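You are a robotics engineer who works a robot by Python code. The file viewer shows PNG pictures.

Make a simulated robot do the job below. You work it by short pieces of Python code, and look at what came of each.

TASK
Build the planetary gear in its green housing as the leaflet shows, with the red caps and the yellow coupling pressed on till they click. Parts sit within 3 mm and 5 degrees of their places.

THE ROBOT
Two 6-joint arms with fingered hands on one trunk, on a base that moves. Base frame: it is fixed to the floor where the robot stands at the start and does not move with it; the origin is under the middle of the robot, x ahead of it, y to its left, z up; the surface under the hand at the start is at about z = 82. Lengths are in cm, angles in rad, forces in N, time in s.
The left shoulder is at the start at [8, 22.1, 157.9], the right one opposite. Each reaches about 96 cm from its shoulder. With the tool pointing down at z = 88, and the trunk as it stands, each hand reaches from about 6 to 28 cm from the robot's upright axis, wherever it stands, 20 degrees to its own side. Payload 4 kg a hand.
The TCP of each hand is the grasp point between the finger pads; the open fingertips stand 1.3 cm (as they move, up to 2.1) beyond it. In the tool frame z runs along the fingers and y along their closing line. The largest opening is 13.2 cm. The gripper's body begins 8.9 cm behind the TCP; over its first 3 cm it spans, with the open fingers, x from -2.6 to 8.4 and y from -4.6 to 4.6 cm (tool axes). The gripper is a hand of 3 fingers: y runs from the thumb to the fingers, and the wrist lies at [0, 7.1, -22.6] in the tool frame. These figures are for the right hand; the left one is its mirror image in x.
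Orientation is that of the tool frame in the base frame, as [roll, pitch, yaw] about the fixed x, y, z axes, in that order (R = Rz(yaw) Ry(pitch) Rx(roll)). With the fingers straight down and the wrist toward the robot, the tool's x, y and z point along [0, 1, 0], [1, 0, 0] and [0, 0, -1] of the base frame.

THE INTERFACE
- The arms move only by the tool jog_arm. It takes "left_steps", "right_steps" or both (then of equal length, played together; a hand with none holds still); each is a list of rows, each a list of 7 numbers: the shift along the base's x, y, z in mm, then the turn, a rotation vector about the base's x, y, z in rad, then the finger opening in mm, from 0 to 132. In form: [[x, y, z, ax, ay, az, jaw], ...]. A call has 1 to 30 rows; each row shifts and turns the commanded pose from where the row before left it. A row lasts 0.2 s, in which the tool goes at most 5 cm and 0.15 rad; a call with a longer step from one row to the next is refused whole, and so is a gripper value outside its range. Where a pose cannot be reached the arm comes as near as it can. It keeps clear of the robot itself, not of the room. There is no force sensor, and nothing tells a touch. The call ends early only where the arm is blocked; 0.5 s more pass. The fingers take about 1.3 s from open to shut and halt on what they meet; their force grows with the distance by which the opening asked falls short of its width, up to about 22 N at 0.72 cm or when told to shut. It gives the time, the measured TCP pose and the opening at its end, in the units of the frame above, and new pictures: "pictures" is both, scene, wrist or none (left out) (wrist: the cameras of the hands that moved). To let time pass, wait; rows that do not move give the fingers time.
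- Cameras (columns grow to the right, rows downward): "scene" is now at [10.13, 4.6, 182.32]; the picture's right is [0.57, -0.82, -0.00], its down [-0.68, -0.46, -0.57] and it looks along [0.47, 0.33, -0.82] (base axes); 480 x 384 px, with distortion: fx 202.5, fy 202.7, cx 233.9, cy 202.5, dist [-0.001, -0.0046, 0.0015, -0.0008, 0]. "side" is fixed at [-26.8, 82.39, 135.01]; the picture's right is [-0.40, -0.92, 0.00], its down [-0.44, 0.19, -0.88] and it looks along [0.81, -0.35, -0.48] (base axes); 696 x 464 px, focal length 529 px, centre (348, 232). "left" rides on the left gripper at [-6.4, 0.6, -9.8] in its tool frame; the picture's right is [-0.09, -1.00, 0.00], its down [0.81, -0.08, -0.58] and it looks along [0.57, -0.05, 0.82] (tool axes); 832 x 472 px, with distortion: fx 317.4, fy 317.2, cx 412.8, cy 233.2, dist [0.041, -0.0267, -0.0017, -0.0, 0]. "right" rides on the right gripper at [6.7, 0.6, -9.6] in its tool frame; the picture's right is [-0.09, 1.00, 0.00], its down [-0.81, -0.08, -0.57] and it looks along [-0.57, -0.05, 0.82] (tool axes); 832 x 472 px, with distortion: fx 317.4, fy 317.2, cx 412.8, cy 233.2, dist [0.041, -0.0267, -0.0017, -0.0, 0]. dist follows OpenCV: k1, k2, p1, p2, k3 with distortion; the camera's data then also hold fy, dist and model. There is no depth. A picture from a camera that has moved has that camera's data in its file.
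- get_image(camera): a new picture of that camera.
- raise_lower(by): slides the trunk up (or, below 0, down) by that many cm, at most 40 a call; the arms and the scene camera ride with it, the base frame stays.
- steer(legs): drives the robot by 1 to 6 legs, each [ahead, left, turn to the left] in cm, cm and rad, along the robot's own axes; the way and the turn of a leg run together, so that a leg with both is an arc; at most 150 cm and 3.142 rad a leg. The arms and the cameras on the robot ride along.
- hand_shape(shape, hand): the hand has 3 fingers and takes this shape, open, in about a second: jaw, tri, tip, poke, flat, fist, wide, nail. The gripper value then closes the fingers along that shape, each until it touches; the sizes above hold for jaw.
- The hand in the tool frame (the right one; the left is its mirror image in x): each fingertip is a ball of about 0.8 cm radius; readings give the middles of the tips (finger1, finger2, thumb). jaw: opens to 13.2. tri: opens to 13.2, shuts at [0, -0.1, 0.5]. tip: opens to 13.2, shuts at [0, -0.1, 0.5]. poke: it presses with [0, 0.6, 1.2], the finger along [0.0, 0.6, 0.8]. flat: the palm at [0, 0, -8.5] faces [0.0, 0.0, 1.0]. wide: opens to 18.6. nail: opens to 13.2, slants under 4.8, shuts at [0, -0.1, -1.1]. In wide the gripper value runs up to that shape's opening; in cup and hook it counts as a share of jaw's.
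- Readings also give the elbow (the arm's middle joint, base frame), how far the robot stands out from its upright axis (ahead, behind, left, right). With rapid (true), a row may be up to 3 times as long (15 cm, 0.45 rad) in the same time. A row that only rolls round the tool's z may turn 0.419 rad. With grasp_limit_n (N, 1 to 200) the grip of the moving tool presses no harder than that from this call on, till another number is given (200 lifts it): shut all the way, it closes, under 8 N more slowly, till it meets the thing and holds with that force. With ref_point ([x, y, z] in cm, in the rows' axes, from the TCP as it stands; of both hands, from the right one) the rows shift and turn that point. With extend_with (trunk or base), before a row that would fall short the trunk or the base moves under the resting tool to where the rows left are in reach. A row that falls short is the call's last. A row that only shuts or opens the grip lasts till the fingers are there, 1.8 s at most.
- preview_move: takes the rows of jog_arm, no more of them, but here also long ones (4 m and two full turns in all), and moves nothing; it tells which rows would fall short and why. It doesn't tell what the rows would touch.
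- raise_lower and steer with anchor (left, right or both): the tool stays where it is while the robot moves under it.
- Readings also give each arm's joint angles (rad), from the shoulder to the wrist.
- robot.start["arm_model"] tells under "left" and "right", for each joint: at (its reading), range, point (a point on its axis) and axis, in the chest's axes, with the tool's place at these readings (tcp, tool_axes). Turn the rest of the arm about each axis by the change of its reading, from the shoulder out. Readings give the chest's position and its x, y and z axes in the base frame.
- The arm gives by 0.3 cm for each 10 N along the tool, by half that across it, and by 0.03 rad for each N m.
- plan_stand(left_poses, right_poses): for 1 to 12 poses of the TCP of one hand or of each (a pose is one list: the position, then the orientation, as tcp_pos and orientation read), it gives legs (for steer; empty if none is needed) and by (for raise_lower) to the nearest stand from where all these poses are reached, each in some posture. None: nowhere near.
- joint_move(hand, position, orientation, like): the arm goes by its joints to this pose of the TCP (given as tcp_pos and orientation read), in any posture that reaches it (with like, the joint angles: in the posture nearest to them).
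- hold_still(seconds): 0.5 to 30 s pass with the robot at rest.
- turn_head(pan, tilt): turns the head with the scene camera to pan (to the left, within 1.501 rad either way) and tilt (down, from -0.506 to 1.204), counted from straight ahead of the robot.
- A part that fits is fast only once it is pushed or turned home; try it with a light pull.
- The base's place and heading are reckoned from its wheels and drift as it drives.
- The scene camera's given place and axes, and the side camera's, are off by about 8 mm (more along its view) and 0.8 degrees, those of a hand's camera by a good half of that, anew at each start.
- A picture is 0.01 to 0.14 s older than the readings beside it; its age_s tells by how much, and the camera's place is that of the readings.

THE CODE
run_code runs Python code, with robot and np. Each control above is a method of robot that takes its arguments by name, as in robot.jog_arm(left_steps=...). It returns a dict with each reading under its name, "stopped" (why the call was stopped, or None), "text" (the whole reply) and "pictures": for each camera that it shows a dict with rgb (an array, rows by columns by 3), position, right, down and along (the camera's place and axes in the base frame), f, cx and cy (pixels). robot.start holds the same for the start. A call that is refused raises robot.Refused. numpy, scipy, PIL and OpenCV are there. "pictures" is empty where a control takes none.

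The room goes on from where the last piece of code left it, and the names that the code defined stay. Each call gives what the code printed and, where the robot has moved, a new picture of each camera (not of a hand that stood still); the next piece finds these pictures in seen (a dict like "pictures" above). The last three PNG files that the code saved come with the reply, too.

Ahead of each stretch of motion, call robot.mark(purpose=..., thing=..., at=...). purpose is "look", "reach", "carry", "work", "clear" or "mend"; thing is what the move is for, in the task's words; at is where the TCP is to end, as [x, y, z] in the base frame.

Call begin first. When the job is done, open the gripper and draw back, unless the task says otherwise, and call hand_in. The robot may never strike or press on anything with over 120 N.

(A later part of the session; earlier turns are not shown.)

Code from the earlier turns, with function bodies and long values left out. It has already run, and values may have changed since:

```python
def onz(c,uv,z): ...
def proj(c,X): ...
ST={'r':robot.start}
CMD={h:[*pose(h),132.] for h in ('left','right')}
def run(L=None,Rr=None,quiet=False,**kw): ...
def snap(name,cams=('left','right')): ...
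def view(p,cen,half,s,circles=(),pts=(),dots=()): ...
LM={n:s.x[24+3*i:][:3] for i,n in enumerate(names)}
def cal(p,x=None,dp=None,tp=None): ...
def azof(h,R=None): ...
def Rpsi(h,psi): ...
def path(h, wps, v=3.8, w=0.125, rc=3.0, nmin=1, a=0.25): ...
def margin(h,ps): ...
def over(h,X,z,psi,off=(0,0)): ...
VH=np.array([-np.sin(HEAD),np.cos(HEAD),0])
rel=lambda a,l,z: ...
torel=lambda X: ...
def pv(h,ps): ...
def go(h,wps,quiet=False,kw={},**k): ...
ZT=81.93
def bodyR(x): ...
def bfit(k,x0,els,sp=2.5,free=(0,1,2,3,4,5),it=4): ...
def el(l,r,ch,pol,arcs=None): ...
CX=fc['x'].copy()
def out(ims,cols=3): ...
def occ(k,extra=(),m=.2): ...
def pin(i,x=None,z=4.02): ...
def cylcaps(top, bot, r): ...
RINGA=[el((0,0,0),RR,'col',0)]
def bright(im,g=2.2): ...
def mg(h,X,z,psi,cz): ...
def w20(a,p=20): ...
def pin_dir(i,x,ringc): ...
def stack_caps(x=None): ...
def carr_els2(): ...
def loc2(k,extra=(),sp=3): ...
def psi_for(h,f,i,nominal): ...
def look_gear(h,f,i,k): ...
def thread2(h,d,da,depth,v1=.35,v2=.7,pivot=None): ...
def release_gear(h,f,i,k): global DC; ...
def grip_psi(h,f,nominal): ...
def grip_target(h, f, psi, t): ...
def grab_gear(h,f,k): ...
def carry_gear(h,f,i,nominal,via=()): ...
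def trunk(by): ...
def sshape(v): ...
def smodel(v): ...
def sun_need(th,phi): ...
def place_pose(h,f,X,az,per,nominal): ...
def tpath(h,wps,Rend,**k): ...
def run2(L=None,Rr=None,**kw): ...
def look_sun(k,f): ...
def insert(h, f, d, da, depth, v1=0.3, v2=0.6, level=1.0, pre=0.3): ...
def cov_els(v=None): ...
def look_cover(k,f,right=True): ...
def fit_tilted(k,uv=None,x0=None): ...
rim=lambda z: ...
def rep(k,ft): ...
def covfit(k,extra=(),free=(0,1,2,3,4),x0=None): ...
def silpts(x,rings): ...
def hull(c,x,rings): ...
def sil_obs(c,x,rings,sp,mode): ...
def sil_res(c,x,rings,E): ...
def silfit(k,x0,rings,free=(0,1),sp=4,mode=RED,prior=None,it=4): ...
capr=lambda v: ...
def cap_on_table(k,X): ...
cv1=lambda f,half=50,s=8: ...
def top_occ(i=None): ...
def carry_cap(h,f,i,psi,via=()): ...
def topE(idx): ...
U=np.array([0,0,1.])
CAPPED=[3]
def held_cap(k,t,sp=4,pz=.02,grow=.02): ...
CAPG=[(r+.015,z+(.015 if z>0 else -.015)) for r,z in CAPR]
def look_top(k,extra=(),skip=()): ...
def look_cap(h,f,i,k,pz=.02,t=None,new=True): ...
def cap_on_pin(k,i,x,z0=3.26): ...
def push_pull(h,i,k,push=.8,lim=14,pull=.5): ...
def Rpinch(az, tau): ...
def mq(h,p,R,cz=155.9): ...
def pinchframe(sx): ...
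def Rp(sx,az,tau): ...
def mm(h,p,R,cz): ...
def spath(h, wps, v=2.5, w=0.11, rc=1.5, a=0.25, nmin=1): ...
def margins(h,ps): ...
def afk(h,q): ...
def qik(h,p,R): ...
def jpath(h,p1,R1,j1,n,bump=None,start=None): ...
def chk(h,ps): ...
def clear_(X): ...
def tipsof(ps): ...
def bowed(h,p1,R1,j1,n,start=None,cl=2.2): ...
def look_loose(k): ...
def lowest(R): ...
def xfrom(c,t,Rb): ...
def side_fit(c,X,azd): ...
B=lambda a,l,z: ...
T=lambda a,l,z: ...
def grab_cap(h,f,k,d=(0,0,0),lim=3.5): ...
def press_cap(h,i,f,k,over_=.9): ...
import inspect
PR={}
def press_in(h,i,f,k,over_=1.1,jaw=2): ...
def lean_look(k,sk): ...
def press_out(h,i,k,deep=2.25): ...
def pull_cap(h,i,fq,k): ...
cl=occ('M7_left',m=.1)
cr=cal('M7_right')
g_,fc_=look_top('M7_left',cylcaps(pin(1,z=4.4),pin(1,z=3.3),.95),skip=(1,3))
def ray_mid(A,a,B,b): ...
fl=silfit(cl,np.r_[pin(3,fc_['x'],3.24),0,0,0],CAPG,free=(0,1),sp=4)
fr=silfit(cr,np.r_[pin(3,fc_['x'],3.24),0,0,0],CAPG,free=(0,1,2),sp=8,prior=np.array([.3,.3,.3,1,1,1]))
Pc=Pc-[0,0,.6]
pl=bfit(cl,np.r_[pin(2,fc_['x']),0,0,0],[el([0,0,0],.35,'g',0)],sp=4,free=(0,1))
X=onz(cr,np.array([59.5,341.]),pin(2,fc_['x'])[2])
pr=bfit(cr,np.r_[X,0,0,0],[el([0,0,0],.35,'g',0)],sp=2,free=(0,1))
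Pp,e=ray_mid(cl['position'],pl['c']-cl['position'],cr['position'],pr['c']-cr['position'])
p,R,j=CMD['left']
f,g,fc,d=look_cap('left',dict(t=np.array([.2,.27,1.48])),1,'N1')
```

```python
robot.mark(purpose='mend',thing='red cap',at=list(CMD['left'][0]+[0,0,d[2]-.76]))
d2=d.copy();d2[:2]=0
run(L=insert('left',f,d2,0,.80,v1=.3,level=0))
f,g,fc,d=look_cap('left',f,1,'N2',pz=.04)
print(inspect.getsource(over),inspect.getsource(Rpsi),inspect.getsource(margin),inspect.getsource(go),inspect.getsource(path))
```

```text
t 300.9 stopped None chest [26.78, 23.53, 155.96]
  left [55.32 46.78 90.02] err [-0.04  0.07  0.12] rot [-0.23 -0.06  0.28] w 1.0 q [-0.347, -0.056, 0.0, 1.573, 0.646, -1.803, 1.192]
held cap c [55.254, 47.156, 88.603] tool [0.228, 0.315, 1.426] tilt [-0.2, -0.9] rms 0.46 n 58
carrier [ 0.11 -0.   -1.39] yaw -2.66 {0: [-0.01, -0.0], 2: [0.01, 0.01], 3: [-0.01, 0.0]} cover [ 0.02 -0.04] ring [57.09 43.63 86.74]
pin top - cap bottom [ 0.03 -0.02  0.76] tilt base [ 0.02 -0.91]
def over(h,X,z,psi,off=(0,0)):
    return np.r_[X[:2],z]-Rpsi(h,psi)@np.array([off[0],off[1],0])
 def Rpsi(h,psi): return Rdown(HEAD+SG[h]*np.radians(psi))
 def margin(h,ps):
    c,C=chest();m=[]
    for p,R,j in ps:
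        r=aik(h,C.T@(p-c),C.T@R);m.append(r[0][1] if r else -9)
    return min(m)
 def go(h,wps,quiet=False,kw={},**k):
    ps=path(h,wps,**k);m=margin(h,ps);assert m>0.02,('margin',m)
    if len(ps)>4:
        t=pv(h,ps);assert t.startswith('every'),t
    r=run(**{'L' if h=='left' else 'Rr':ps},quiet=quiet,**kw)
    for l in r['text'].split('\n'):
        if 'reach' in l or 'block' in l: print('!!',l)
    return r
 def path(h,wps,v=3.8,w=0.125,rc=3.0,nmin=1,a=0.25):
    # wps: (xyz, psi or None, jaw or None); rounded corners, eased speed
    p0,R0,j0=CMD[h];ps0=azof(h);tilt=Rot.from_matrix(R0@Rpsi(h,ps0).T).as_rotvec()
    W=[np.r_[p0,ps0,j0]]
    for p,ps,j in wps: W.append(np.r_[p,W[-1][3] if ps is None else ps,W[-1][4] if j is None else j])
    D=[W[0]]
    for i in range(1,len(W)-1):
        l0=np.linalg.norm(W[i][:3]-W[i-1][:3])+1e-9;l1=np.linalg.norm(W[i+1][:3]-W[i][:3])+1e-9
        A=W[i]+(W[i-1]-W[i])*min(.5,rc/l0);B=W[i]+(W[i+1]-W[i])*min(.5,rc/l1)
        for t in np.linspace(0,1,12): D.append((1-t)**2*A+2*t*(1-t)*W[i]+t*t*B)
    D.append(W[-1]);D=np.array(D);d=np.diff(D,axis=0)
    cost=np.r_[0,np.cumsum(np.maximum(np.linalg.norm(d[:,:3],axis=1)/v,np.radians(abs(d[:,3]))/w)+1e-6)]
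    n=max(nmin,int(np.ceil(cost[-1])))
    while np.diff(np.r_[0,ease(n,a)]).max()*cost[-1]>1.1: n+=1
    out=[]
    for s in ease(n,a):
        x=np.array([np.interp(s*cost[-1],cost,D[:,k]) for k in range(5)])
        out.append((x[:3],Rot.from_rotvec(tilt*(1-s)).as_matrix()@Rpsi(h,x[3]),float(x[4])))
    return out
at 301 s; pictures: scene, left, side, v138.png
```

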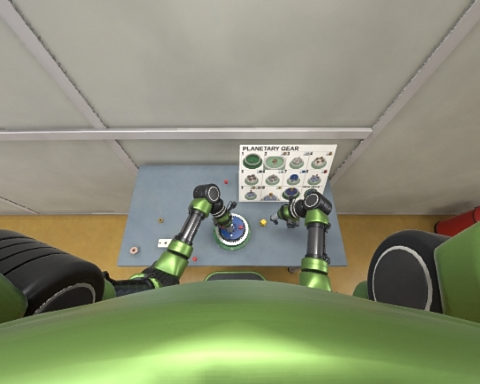

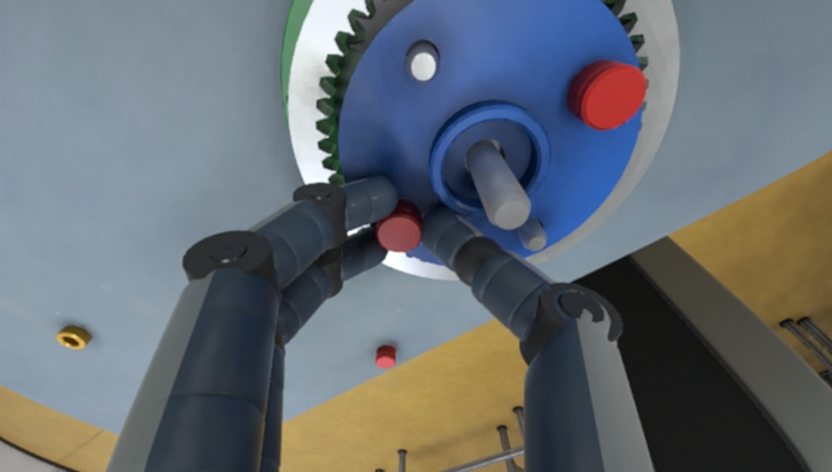

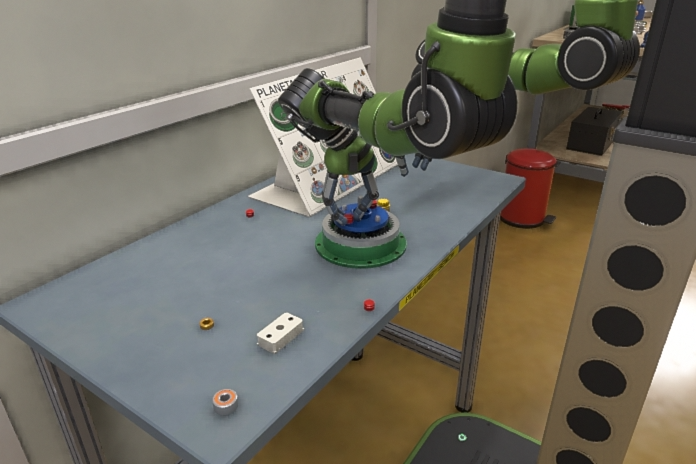

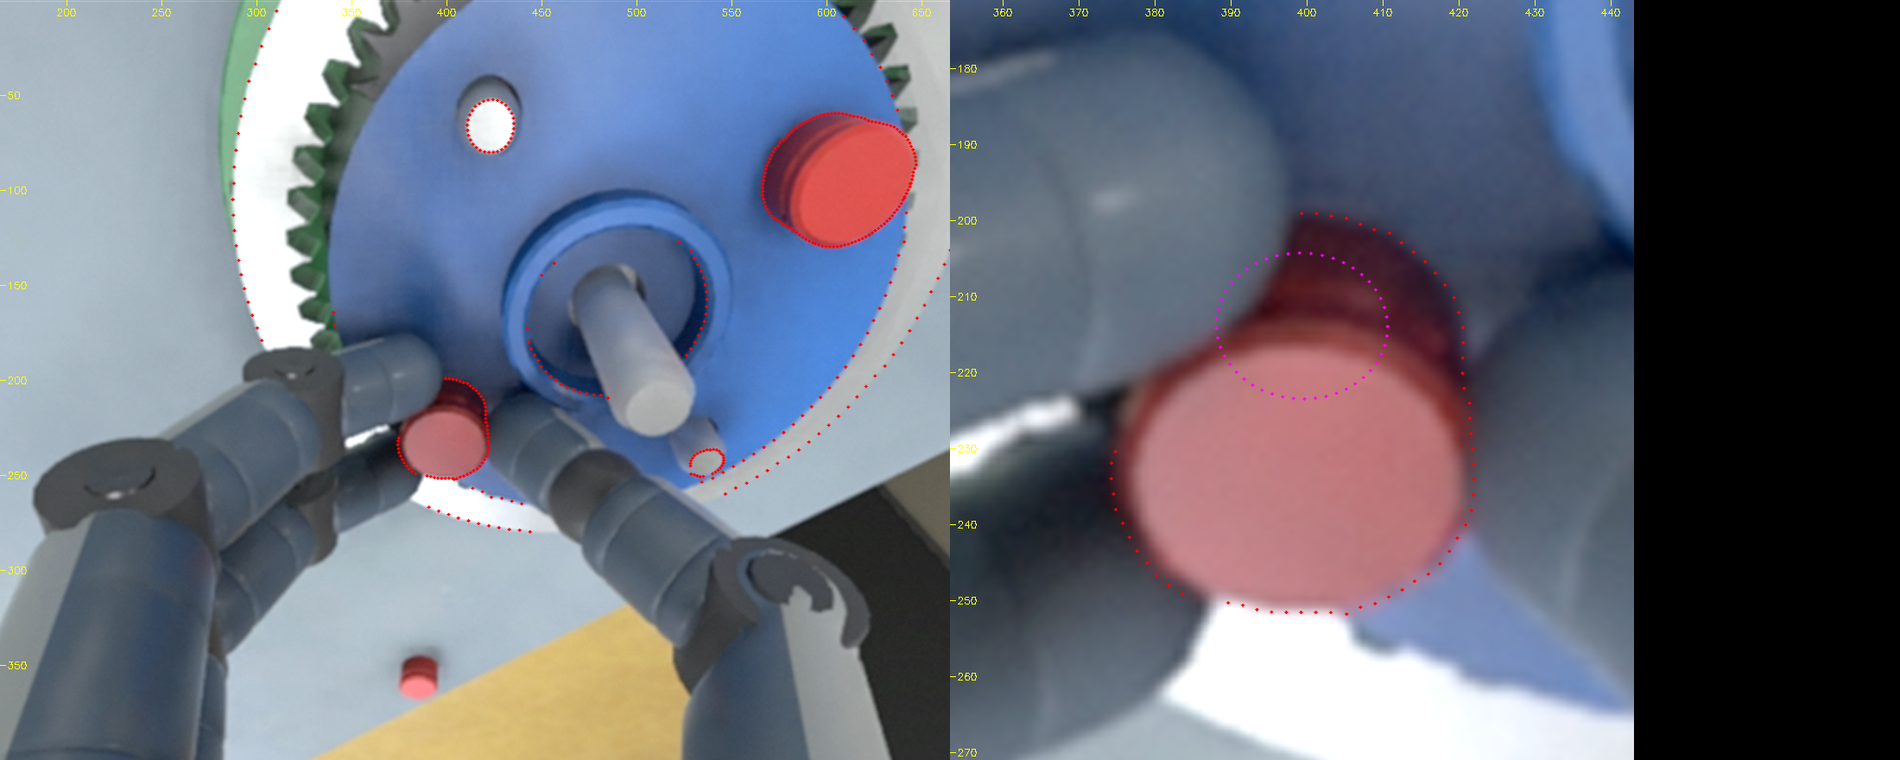

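```python
CX[5]=fc['x'][5];CX[:3]=LM['ring']+fc['c']-g['c']
v=pin(1)-pin(3);v/=np.linalg.norm(v)
for ps_ in (87,87.3,88): print(ps_,Rpsi('left',ps_)[:,1],v)
p,R,j=CMD['left']
robot.mark(purpose='reach',thing='red caps',at=list(np.r_[CX[:2],94.8]))
ps=[(p,R,18)]
CMD['left'][2]=18
ps+=path('left',[(p+U*2.0,None,19),(np.r_[p[:2],94.8],55,26),(np.r_[CX[:2],94.8],87.3,66)],rc=2.0,v=2.5)
CMD['left'][2]=j
print(margin('left',ps),pv('left',ps))
run(L=ps)
r=robot.hand_shape(shape='flat',hand='left');ST['r']=r;print(r['text'])
```

```text
87 [-0.47  0.88  0.  ] [-0.48  0.88  0.  ]
87.3 [-0.48  0.88  0.  ] [-0.48  0.88  0.  ]
88 [-0.49  0.87  0.  ] [-0.48  0.88  0.  ]
0.1722049046511107 every row is in reach
t 303.8 stopped None chest [26.77, 23.49, 155.96]
  left [57.37 43.32 94.94] err [ 0.13 -0.19  0.14] rot [-0.19  0.16  0.1 ] w 6.51 q [-0.452, -0.164, 0.0, 1.822, 0.649, -1.388, 1.941]
time: 304.7
left_tcp_pos: [57.37, 43.33, 94.92]
left_orientation: [-3.138, -0.004, -2.64]
left_width: 0.02
left_shape: flat
left_fingertips: [[-1.16, 2.43, 1.58], [1.2, 2.36, 1.64], [-0.06, 2.19, 0.24]]
left_joint angles: [-0.45, -0.164, 0.0, 1.822, 0.649, -1.386, 1.939]
left_elbow: [19.42, 46.35, 118.32]
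right_tcp_pos: [70.14, 24.56, 91.01]
right_orientation: [3.14, 0.002, 0.415]
right_width: 3.91
right_shape: jaw
right_fingertips: [[1.2, 2.73, 0.53], [-1.19, 2.82, 0.54], [0.08, -2.86, 0.41]]
right_joint angles: [0.229, -0.225, 0.0, 1.763, 0.696, -1.606, 1.478]
right_elbow: [40.78, 7.14, 118.73]
trunk travel left (down, up): [-81.2, 2.8]
robot x, y, heading: [26.31, 23.63, 0.547]
stands out: [46.5, 29.0, 31.6, 34.9]
chest position: [26.77, 23.5, 155.96]
chest axes: [[0.8523, 0.5231, -0.0012], [-0.5231, 0.8523, 0.0003], [0.0012, 0.0004, 1.0]]
head pan, tilt: [0.0, 1.15]
at 305 s; pictures: scene, left, side
```

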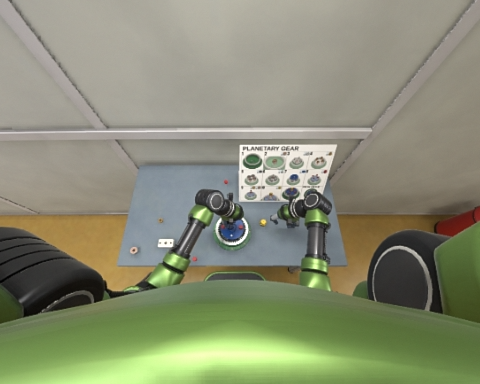

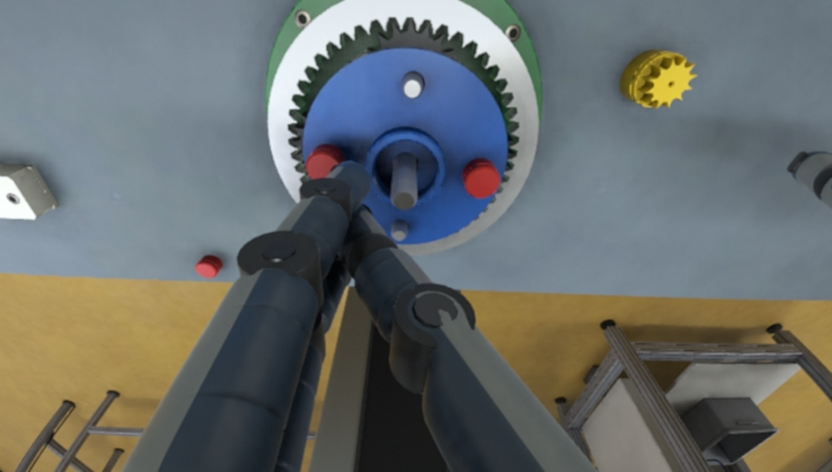

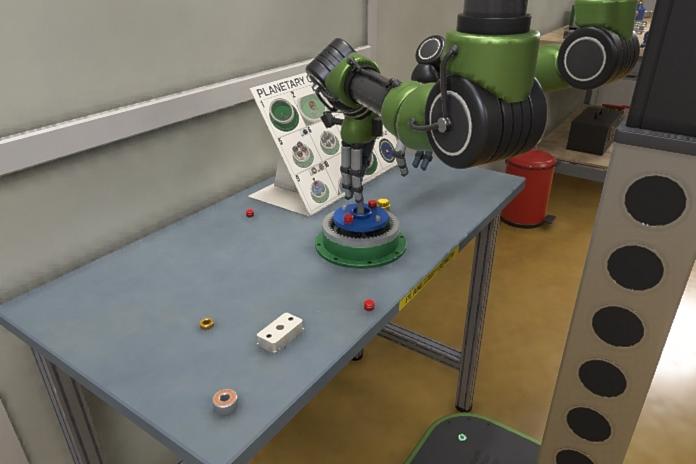

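```python
snap('N3',['left']);CAPPED[:]=[3,1]
g,fc=look_top('N3_left')
r=robot.hand_shape(shape='jaw',hand='left');ST['r']=r;print(r['left_fingertips'],r['left_width'])
CMD['left'][2]=132
c=fc['cam'];mid=(pin(1,fc['x'],4.47)+pin(3,fc['x'],4.47))/2
Rn=Rpsi('left',87.3);tgt=CMD['left'][0]+(mid-Rn@np.array([.1,-.05,1.75]))-c['tcp'];print(tgt)
p=CMD['left'][0]
ps=[(p,Rn,100),(p+(tgt-p)*.2,Rn,75),(p+(tgt-p)*.5,Rn,64),(p+(tgt-p)*.8,Rn,64),(tgt,Rn,64),(tgt,Rn,64)]
run(L=ps,grasp_limit_n=200);print(ST['r']['left_fingertips'])
def look2(k,a=1,b=3):
    snap(k,['left']);g,fc=look_top(k+'_left');c=fc['cam']
    T=[c['Rt'].T@(pin(i,fc['x'],4.47)-c['tcp']) for i in (a,b)];print('cap tops in tool',T,'tips',c['tips'].tolist())
    out([view(dict(c,rgb=bright(c['rgb'],1.3)),(410,200),(220,150),2.6,dots=[fc['E']])]);return g,fc,T
g,fc,T=look2('N4')
```

```text
carrier [ 0.09 -0.01 -1.39] yaw -2.53 {0: [0.0, -0.0], 1: [-0.03, 0.01], 3: [-0.02, -0.0]} cover [ 0.09 -0.  ] ring [57.09 43.52 86.71]
[[-1.23, 7.08, 0.64], [1.15, 6.77, 0.81], [0.04, -6.84, 0.6]] 13.18
[57.16 43.65 91.43]
t 308.1 stopped None chest [26.77, 23.5, 155.96]
  left [57.23 43.66 91.59] err [0.07 0.01 0.16] rot [-0.29  0.1   0.1 ] w 6.32 q [-0.442, -0.161, 0.0, 1.721, 0.665, -1.316, 1.871]
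[[-1.22, 3.89, 0.52], [1.14, 3.98, 0.53], [-0.02, -4.11, 0.38]]
carrier [ 0.08 -0.   -1.39] yaw -2.71 {0: [0.0, 0.01], 1: [-0.01, 0.02], 2: [-0.01, -0.0], 3: [-0.0, -0.03]} cover [ 0.06 -0.03] ring [57.12 43.53 86.78]
cap tops in tool [array([0.16, 3.8 , 1.75]), array([ 0.17, -4.2 ,  1.77])] tips [[-1.22, 3.89, 0.52], [1.14, 3.98, 0.53], [-0.02, -4.11, 0.38]]
at 308 s; pictures: scene, left, side, v139.png
```

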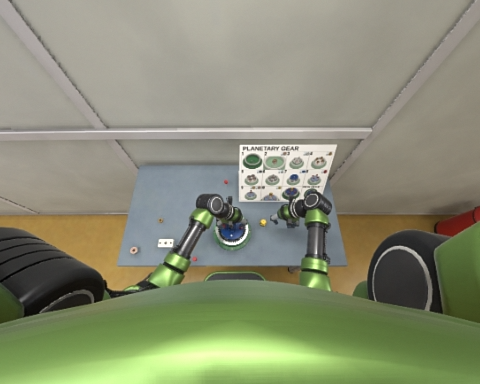

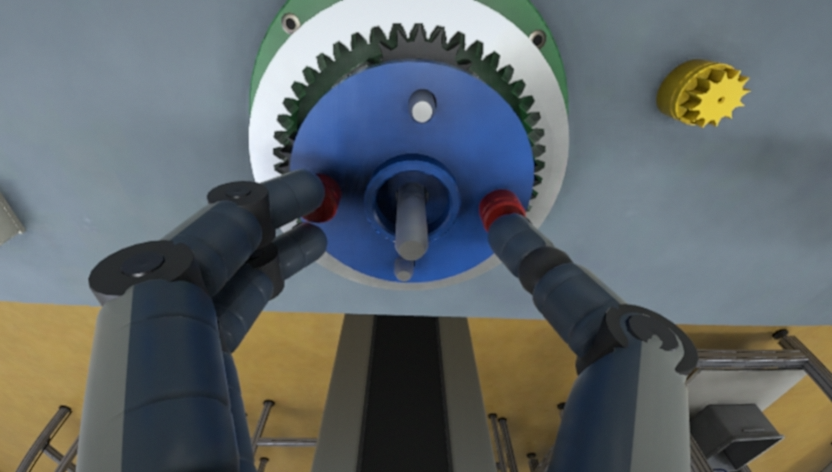

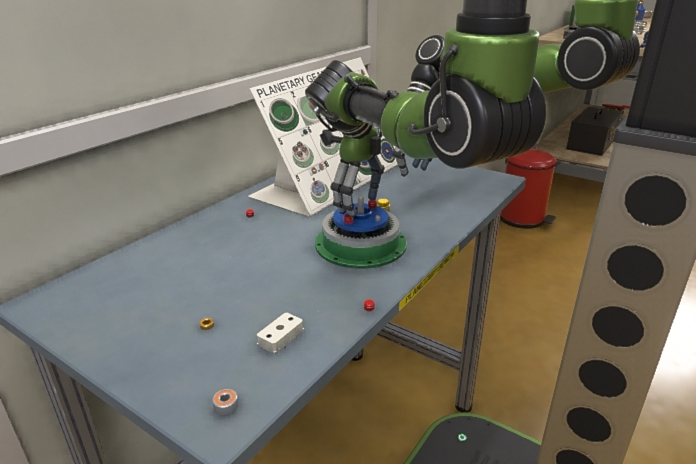

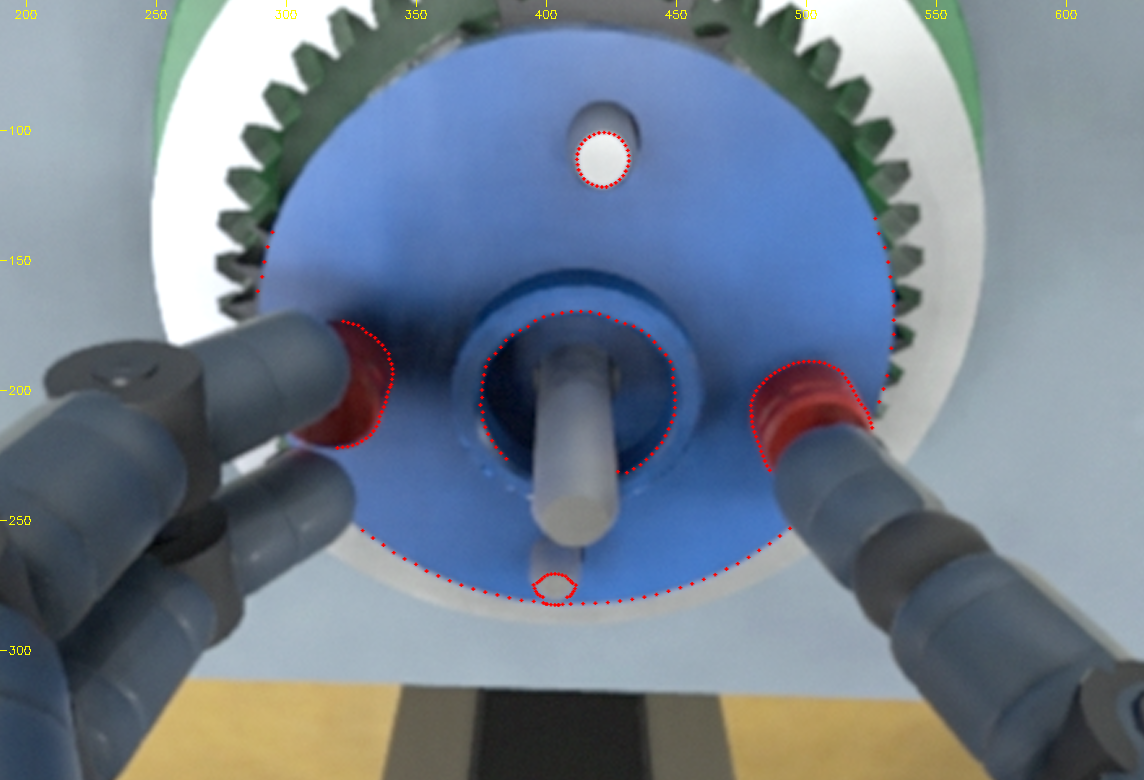

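```python
p,R,j=CMD['left'];P2=p+R@np.array([.05,-.06,0])-U*.56
robot.mark(purpose='work',thing='red caps',at=list(P2))
run(L=[(P2+U*.25,R,j),(P2-U*.1,R,j),(P2-U*.45,R,j),(P2-U*.8,R,j),(P2-U*1.1,R,j)]);
g,fc,T=look2('N5')
```

```text
t 309.7 stopped None chest [26.51, 23.28, 156.02]
  left [57.45 43.42 91.26] err [ 0.31 -0.15  1.49] rot [-0.14 -0.41  0.15] w 6.42 q [-0.447, -0.157, 0.0, 1.705, 0.667, -1.297, 1.864]
carrier [ 0.12 -0.01 -1.39] yaw -2.89 {0: [-0.01, 0.01], 1: [0.02, 0.02], 2: [0.0, -0.0], 3: [-0.01, -0.03]} cover [ 0.04 -0.03] ring [57.23 43.52 86.72]
cap tops in tool [array([0.06, 4.03, 1.47]), array([ 0.11, -3.97,  1.52])] tips [[-1.21, 4.05, 0.53], [1.22, 4.04, 0.46], [-0.02, -4.11, 0.38]]
at 310 s; pictures: scene, side, v140.png
```

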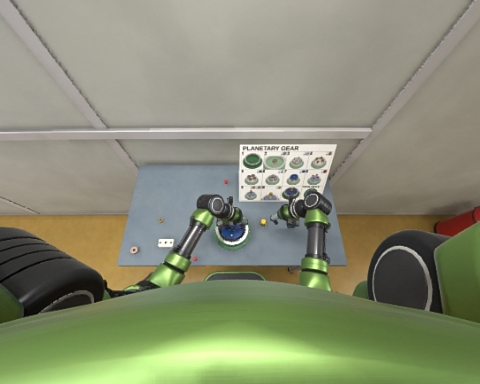

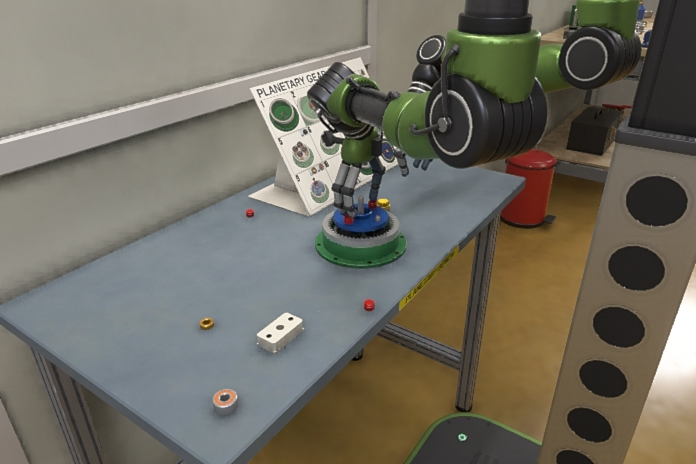

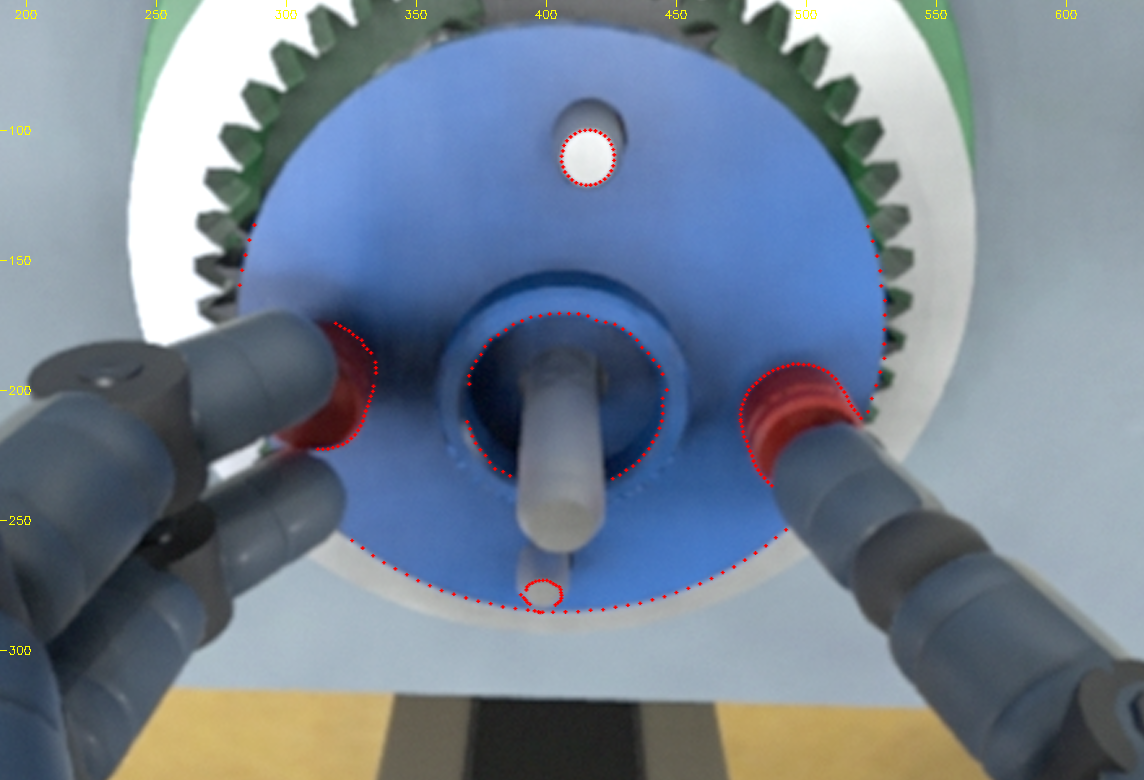

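```python
run(L=[(P2-U*1.4,R,j),(P2-U*1.7,R,j),(P2-U*1.7,R,j)]);
g,fc,T=look2('N6')
```

```text
t 311.0 stopped None chest [26.35, 23.24, 155.98]
  left [57.45 43.46 91.3 ] err [ 0.31 -0.11  2.13] rot [-0.14 -0.41  0.15] w 6.44 q [-0.443, -0.152, 0.0, 1.702, 0.668, -1.299, 1.864]
carrier [ 0.13 -0.03 -1.39] yaw -2.83 {0: [-0.0, 0.01], 1: [0.02, 0.03], 2: [-0.01, -0.01], 3: [-0.0, -0.02]} cover [ 0.04 -0.02] ring [57.22 43.51 86.76]
cap tops in tool [array([0.08, 3.97, 1.53]), array([ 0.12, -4.03,  1.57])] tips [[-1.21, 3.96, 0.42], [1.16, 4.03, 0.54], [-0.02, -4.11, 0.38]]
at 311 s; pictures: scene, side, v141.png
```

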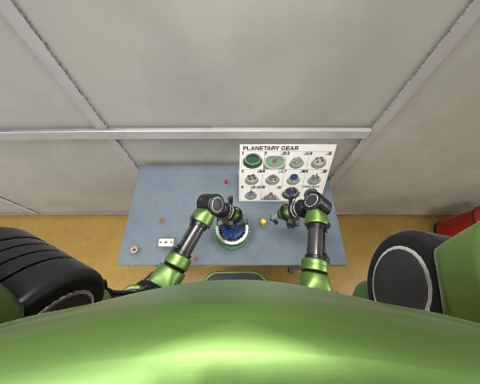

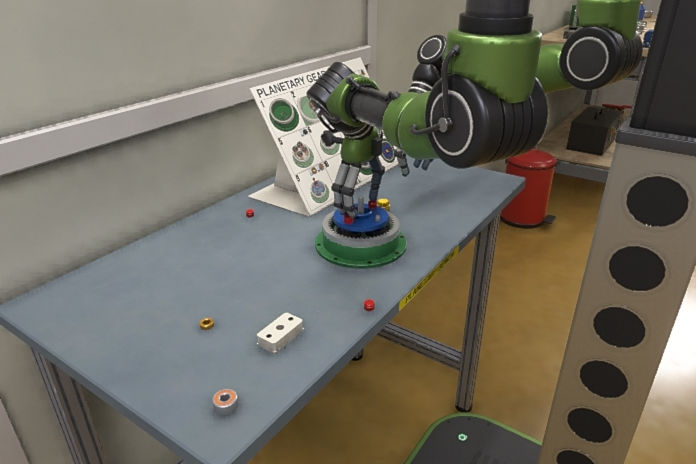

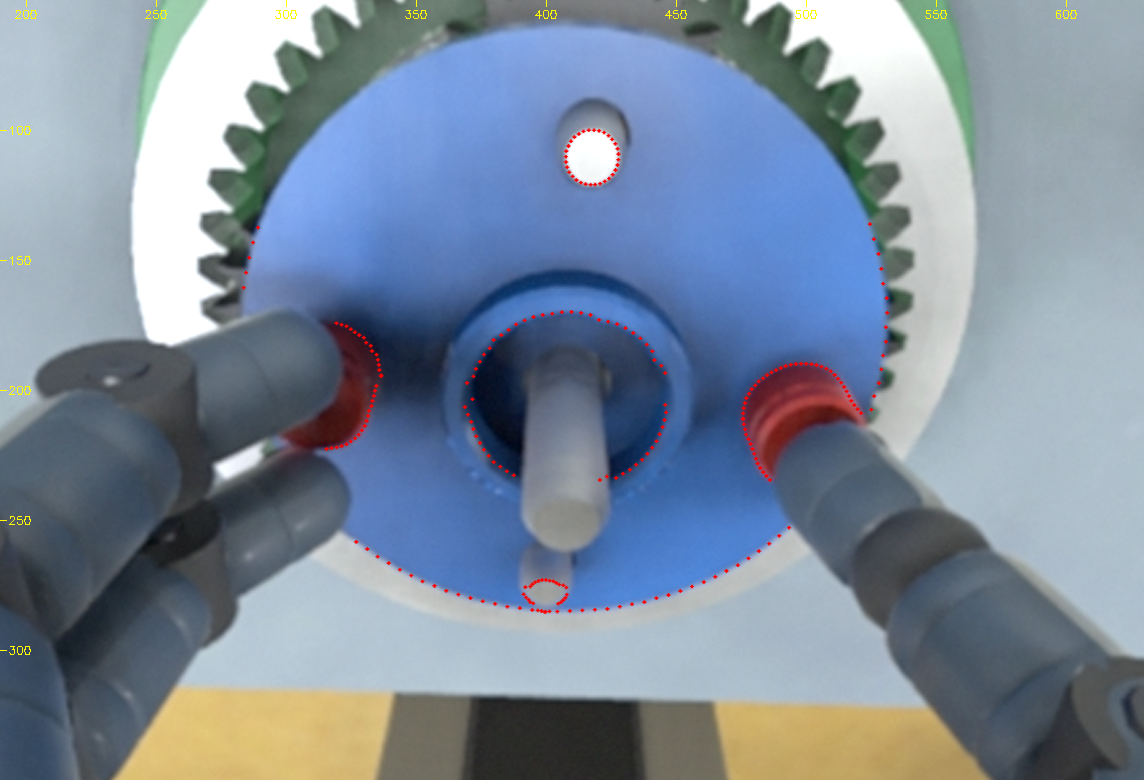

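```python
p,R,j=CMD['left'];Pg=PR['p'].copy();Rg=PR['R'];print(Pg,azof('left'))
C1=Pg+Rg@np.array([.2,.3,0]);zz=P2[2]+1.15
robot.mark(purpose='reach',thing='red cap',at=list(Pg))
ps=[(P2-U*.9,R,j),(P2,R,j),(P2+U*.8,R,j)]
for psi_,w_ in [(81,64),(74,63),(67,60),(60,55),(53,47),(47,36),(45,26),(45,20)]:
    R_=Rpsi('left',psi_);fy=w_/20+.8;s=(64-w_)/44
    q=C1-R_@np.array([.15,fy*(1-s)+.3*s,0]);ps.append((np.r_[q[:2],zz],R_,w_))
    th=q+R_@np.array([0,-(w_/20+.9),0]);print(psi_,np.linalg.norm((th-CX[:3])[:2]).round(2),end=' | ')
ps+=[(Pg+U*1.1,Rg,20),(Pg+U*.4,Rg,20),(Pg,Rg,20)]
print(margin('left',ps),pv('left',ps),ps[3][0],P2)
run(L=ps)
CAPPED[:]=[3]
snap('N7',['left']);g,fc=look_top('N7_left',cylcaps(pin(1,z=4.4),pin(1,z=3.3),.95),skip=(1,));fq=cap_on_pin('N7_left',1,fc['x'])
g_,fc_=look_top('N7_left',cylcaps(pin(1,z=4.4),pin(1,z=3.3),.95),skip=(1,3));f_=cap_on_pin('N7_left',3,fc_['x'],3.2)
```

```text
[55.36 46.71 90.02] 87.29999999999998
81 4.08 | 74 4.07 | 67 3.83 | 60 3.45 | 53 2.95 | 47 2.65 | 45 2.64 | 45 2.74 | 0.1547358941251682 every row is in reach [56.9  43.41 92.02] [57.14 43.57 90.87]
t 314.4 stopped None chest [26.92, 23.58, 155.89]
  left [55.24 46.66 90.24] err [-0.12 -0.05  0.22] rot [-0.2  -0.19 -0.01] w 1.96 q [-0.353, -0.058, 0.0, 1.578, 0.644, -1.805, 1.196]
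carrier [ 0.1  -0.05 -1.39] yaw -2.44 {0: [-0.01, -0.0], 2: [0.01, 0.0], 3: [-0.01, 0.0]} cover [ 0.03 -0.03] ring [57.14 43.58 86.82]
cap 1 bottom above plate 3.22 lateral [-0.    0.03] tool [0.21 0.34 1.57] rms 0.39 n 55
carrier [ 0.1  -0.05 -1.39] yaw -2.42 {0: [-0.01, -0.0], 2: [0.01, 0.01]} cover [ 0.02 -0.03] ring [57.14 43.58 86.82]
cap 3 bottom above plate 3.21 lateral [-0.03 -0.02] tool [-5.2  -5.6   1.61] rms 0.14 n 117
at 314 s; pictures: scene, left, side
```

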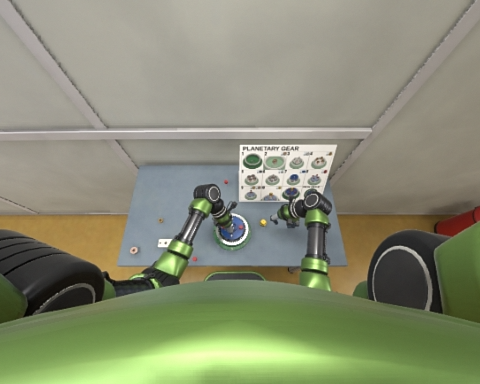

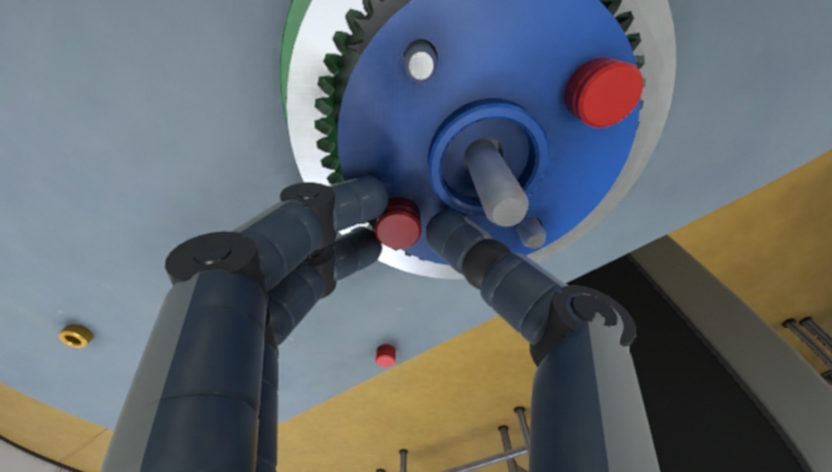

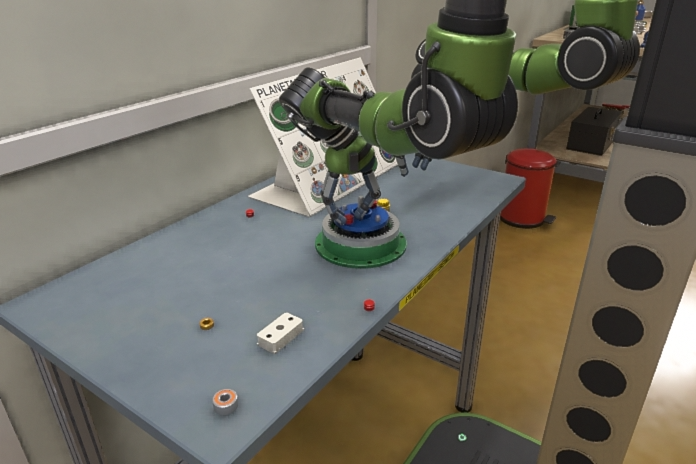

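```python
fq['t'][2]+=.06
g,fc,f2=pull_cap('left',1,fq,'N8')
def tiltfit(k,sk):
    ex=top_occ()+cylcaps(pin(sk,z=4.4),pin(sk,z=3.3),.95)
    g_=bfit(occ(k,ex+cylcaps(LM['ring']+[0,0,1.2],LM['ring']+[0,0,1.0],5.5)),np.r_[LM['ring'],0,0,0],RINGA,sp=5,free=(0,1,2))
    x=CX.copy();x[:3]=CX[:3]-LM['ring']+g_['c'];idx=[j for j in range(4) if j!=sk and j not in CAPPED]
    ff=bfit(occ(k,ex,m=.1),x,topE(idx),sp=7,free=(0,1,2,3,4,5) if len(idx)>1 else (0,1,2,3,4))
    print('carrier',ff['c']-g_['c'],'tilt',np.degrees(ff['tilt']),'rms %.2f'%ff['rms']);return ff
ff=tiltfit('N8_left',1)
```

```text
t 316.7 stopped None chest [26.92, 23.55, 155.89]
  left [55.39 46.6  90.65] err [ 0.03 -0.11  0.19] rot [-0.2  -0.19 -0.01] w 0.94 q [-0.353, -0.059, 0.0, 1.595, 0.648, -1.815, 1.204]
[[-1.2, 1.28, 0.37], [1.28, 1.46, 0.55], [0.01, -1.09, 0.43]]
carrier [ 0.1  -0.02 -1.39] yaw -2.74 {0: [-0.0, 0.0], 2: [-0.0, 0.0], 3: [-0.0, -0.0]} cover [ 0.03 -0.04] ring [57.15 43.62 86.74]
cap 1 bottom above plate 3.19 lateral [-0.02  0.01] tool [0.23 0.4  2.1 ] rms 0.55 n 30
carrier [ 0.17 -0.06 -1.34] tilt [-0.45 -0.65] rms 0.41
at 317 s; pictures: scene, left, side, v142.png
```

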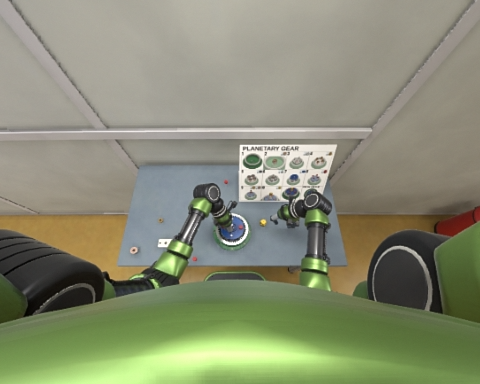

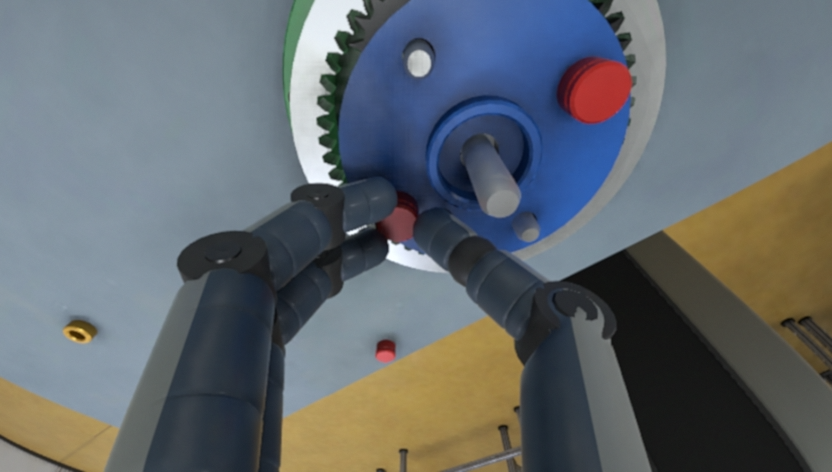

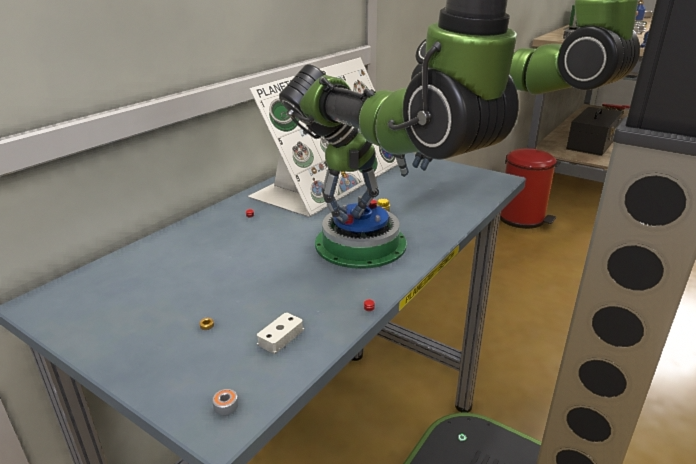

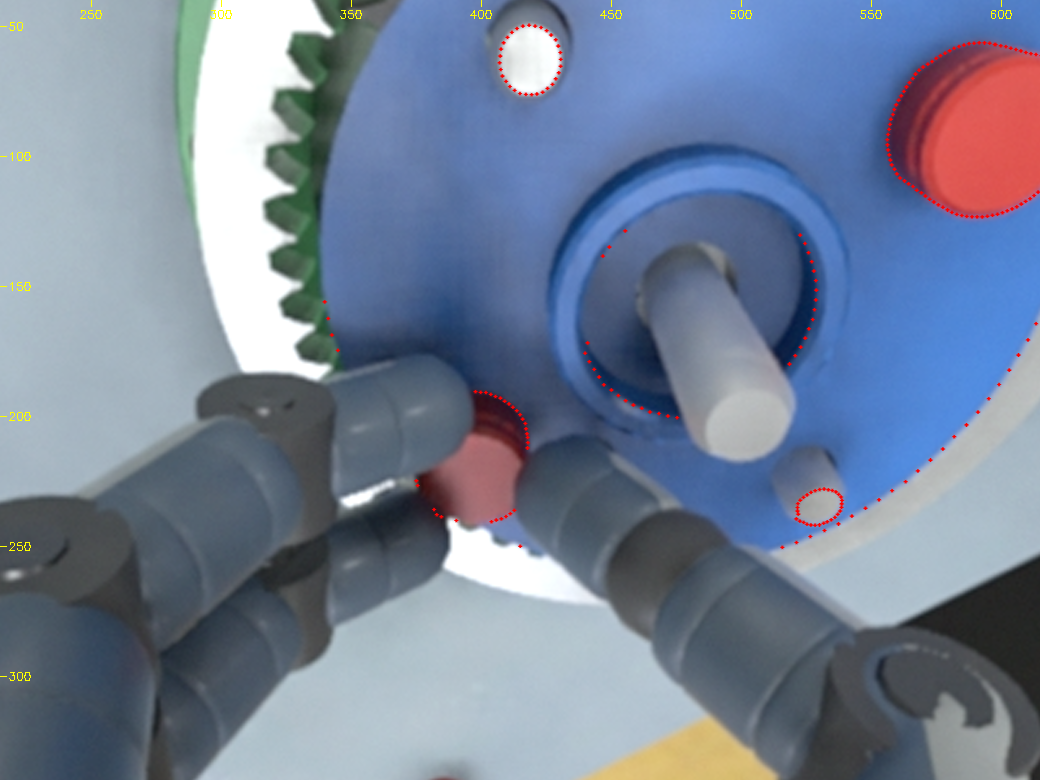

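```python
CAPPED[:]=[3,1];CX[5]=fc['x'][5];CX[:3]=LM['ring']+fc['c']-g['c']
print({h:[(j['range']) for j in robot.start['arm_model'][h]['joints']] for h in ('left',)} if 'joints' in robot.start['arm_model']['left'] else robot.start['arm_model']['left'])
for h in ('left','right'):
    for cz in (158.5,156,152,146,140,134,128):
        print(h,cz,[ (ps_,round(float(np.ravel(mg(h,CX,91,ps_,cz))[0]),2)) for ps_ in (-12,-3,6,15,150,160,168,177,186)])
```

```text
{'at': [0.0, 0.63757, 0.0, 1.03428, 0.0, -1.86733, 0.0], 'range': [[-1.8675, 1.8675], [-1.15192, 2.16421], [0.0, 0.0], [0.03491, 2.56563], [-2.86234, 2.86234], [-2.00713, 2.00713], [-3.00197, 3.00197]], 'point': [[7.38, 21.93, 10.42], [7.42, 21.94, 0.06], [14.15, 21.95, -8.95], [32.9, 21.96, -27.72], [44.18, 21.97, -30.35], [67.31, 21.96, -27.92], [65.97, 21.97, -34.79]], 'axis': [[-0.0037, -0.0009, 1.0], [0.0, -1.0, -0.0009], [0.0, 0.0, 0.0], [0.0, -1.0, -0.0009], [-0.9945, 0.0001, -0.1045], [0.0, -1.0, -0.001], [0.1907, -0.0009, 0.9817]], 'slides': [False, False, False, False, False, False, False], 'tcp': [72.06, 21.99, -51.08], 'tool_axes': [[0.0, 1.0, 0.001], [0.8745, -0.0005, 0.4849], [0.4849, 0.0009, -0.8745]]}
left 158.5 [(-12, -0.08), (-3, -0.05), (6, -0.0), (15, 0.05), (150, 0.04), (160, 0.33), (168, 0.55), (177, 0.75), (186, 0.92)]
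left 156 [(-12, -0.16), (-3, -0.12), (6, -0.07), (15, -0.01), (150, 0.03), (160, 0.31), (168, 0.51), (177, 0.71), (186, 0.84)]
left 152 [(-12, -0.27), (-3, -0.23), (6, -0.18), (15, -0.12), (150, 0.01), (160, 0.27), (168, 0.46), (177, 0.65), (186, 0.71)]
left 146 [(-12, -0.44), (-3, -0.39), (6, -0.33), (15, -0.26), (150, -0.01), (160, 0.22), (168, 0.39), (177, 0.53), (186, 0.55)]
left 140 [(-12, -0.6), (-3, -0.54), (6, -0.47), (15, -0.4), (150, -0.02), (160, 0.17), (168, 0.33), (177, 0.38), (186, 0.4)]
left 134 [(-12, -0.74), (-3, -0.68), (6, -0.6), (15, -0.52), (150, -0.04), (160, 0.13), (168, 0.25), (177, 0.26), (186, 0.28)]
left 128 [(-12, -0.86), (-3, -0.78), (6, -0.7), (15, -0.62), (150, -0.06), (160, 0.09), (168, 0.15), (177, 0.17), (186, 0.14)]
right 158.5 [(-12, -0.06), (-3, -0.02), (6, 0.03), (15, 0.09), (150, 0.14), (160, 0.42), (168, 0.62), (177, 0.82), (186, 0.91)]
right 156 [(-12, -0.13), (-3, -0.09), (6, -0.04), (15, 0.02), (150, 0.12), (160, 0.39), (168, 0.58), (177, 0.77), (186, 0.85)]
right 152 [(-12, -0.25), (-3, -0.2), (6, -0.15), (15, -0.08), (150, 0.1), (160, 0.35), (168, 0.53), (177, 0.71), (186, 0.75)]
right 146 [(-12, -0.41), (-3, -0.36), (6, -0.3), (15, -0.22), (150, 0.07), (160, 0.29), (168, 0.45), (177, 0.57), (186, 0.59)]
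right 140 [(-12, -0.56), (-3, -0.5), (6, -0.44), (15, -0.36), (150, 0.04), (160, 0.24), (168, 0.38), (177, 0.43), (186, 0.45)]
right 134 [(-12, -0.71), (-3, -0.64), (6, -0.56), (15, -0.48), (150, 0.02), (160, 0.19), (168, 0.29), (177, 0.31), (186, 0.29)]
right 128 [(-12, -0.82), (-3, -0.74), (6, -0.66), (15, -0.57), (150, -0.01), (160, 0.14), (168, 0.2), (177, 0.18), (186, 0.12)]
at 317 s; pictures: none, as the robot has not moved
```

```python
for cz in (155.9,153.4,152.9,152):
    print(cz,'capA',[(ps_,mg('left',over('left',LM['capA'],83.45,ps_,(0,.23)),83.45,ps_,cz)) for ps_ in (100,110,120,130,140,150)])
    print(cz,'pin0',[(ps_,mg('left',pin(0),90,ps_,cz)) for ps_ in (50,70,87,110,130)],'pin2',[(ps_,mg('left',pin(2),90,ps_,cz),mg('right',pin(2),90,ps_,cz)) for ps_ in (50,70,87,110,130)])
    print(cz,'capC',[(ps_,mg('left',LM['capC'],83.45,ps_,cz)) for ps_ in (50,60,70,80,90,100,110)])
print(torel(LM['capA']),torel(LM['capC']),torel(CX[:3]))
c=cal('N8_left');print(proj(c,np.r_[LM['capA'][:2],ZT]))
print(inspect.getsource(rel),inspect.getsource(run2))
```

```text
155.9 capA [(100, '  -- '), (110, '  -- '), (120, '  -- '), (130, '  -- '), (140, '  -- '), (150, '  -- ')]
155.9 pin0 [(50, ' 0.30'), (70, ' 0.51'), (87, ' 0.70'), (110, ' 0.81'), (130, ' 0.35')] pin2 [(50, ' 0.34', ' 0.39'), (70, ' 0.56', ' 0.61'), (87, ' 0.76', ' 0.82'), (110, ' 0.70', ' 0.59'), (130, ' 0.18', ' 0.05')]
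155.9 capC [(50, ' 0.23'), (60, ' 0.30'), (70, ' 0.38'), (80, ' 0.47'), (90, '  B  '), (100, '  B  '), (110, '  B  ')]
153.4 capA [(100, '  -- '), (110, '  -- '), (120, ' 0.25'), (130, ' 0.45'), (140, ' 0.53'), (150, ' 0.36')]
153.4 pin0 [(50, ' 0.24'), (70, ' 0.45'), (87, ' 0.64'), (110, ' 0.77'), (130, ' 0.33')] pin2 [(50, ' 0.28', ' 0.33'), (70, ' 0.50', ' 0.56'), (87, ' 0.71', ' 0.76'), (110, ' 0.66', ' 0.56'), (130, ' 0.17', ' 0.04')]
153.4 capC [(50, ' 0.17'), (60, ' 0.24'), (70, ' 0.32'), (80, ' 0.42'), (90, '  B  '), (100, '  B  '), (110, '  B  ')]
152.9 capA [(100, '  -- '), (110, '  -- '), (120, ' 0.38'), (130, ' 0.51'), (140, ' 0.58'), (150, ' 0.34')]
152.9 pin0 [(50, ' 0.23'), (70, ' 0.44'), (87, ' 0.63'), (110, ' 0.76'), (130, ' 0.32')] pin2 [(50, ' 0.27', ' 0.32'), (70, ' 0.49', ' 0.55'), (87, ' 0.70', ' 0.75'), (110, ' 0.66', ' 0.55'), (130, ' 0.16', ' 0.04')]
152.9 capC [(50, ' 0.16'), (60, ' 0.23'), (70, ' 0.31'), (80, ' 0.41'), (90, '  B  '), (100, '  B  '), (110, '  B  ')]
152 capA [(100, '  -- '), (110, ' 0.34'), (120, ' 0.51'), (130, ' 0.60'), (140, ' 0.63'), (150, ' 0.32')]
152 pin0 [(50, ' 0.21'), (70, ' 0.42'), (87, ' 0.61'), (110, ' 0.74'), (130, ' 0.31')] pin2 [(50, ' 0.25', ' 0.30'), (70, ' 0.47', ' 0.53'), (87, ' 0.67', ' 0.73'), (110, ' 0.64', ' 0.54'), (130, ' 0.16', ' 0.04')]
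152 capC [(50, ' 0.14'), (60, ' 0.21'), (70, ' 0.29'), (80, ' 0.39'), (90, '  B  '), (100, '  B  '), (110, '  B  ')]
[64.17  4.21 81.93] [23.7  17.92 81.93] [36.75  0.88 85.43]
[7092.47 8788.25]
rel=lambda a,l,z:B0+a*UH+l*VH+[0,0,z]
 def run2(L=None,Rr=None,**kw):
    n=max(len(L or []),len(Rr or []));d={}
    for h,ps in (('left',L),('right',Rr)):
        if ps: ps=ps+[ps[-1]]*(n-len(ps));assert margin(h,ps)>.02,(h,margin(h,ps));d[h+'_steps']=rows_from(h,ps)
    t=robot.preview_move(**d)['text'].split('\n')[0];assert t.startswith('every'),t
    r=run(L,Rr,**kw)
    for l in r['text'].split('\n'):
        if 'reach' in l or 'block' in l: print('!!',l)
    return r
at 317 s; pictures: none, as the robot has not moved
```

```python
p,R,j=CMD['left'];A=LM['capA']
robot.mark(purpose='reach',thing='red cap',at=list(over('left',A,83.45,130,(0,.23))))
CMD['left'][2]=19
ps=[(p,R,19)]+path('left',[(p+U*2.2+VH*.4,None,22),(rel(46,6,93),80,24),(over('left',A,90,130,(0,.23)),130,24)],rc=2.5,v=3.8)
CMD['left'][2]=j
run2(ps,grasp_limit_n=20)
trunk(-3)
snap('O',['left']);f=cap_on_table('O_left',A)
out([cv1(f)])
```

```text
t 320.9 stopped None chest [27.04, 23.55, 156.1]
  left [79.28 60.52 90.17] err [ 0.14 -0.01  0.17] rot [-0.05 -0.14  0.26] w 2.56 q [-0.237, 0.471, 0.0, 0.874, 0.546, -0.826, 2.239]
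t 322.1 stopped None chest [26.97, 23.57, 153.09]
  left [79.25 60.54 87.26] err [0.11 0.01 0.26] rot [ 0.01 -0.16  0.26] w 2.56 q [-0.239, 0.468, 0.0, 0.88, 0.543, -0.826, 2.241]
  right [70.07 24.54 88.01] err [-0.14 -0.06  0.01] rot [0.06 0.09 0.44] w 3.91 q [0.23, -0.23, 0.0, 1.768, 0.696, -1.606, 1.477]
cap c [78.982, 60.629, 81.964] tool [0.027, 0.334, 5.296] tilt [0.0, 0.0] rms 0.12 n 64
at 322 s; pictures: scene, right, left, side, v143.png
```

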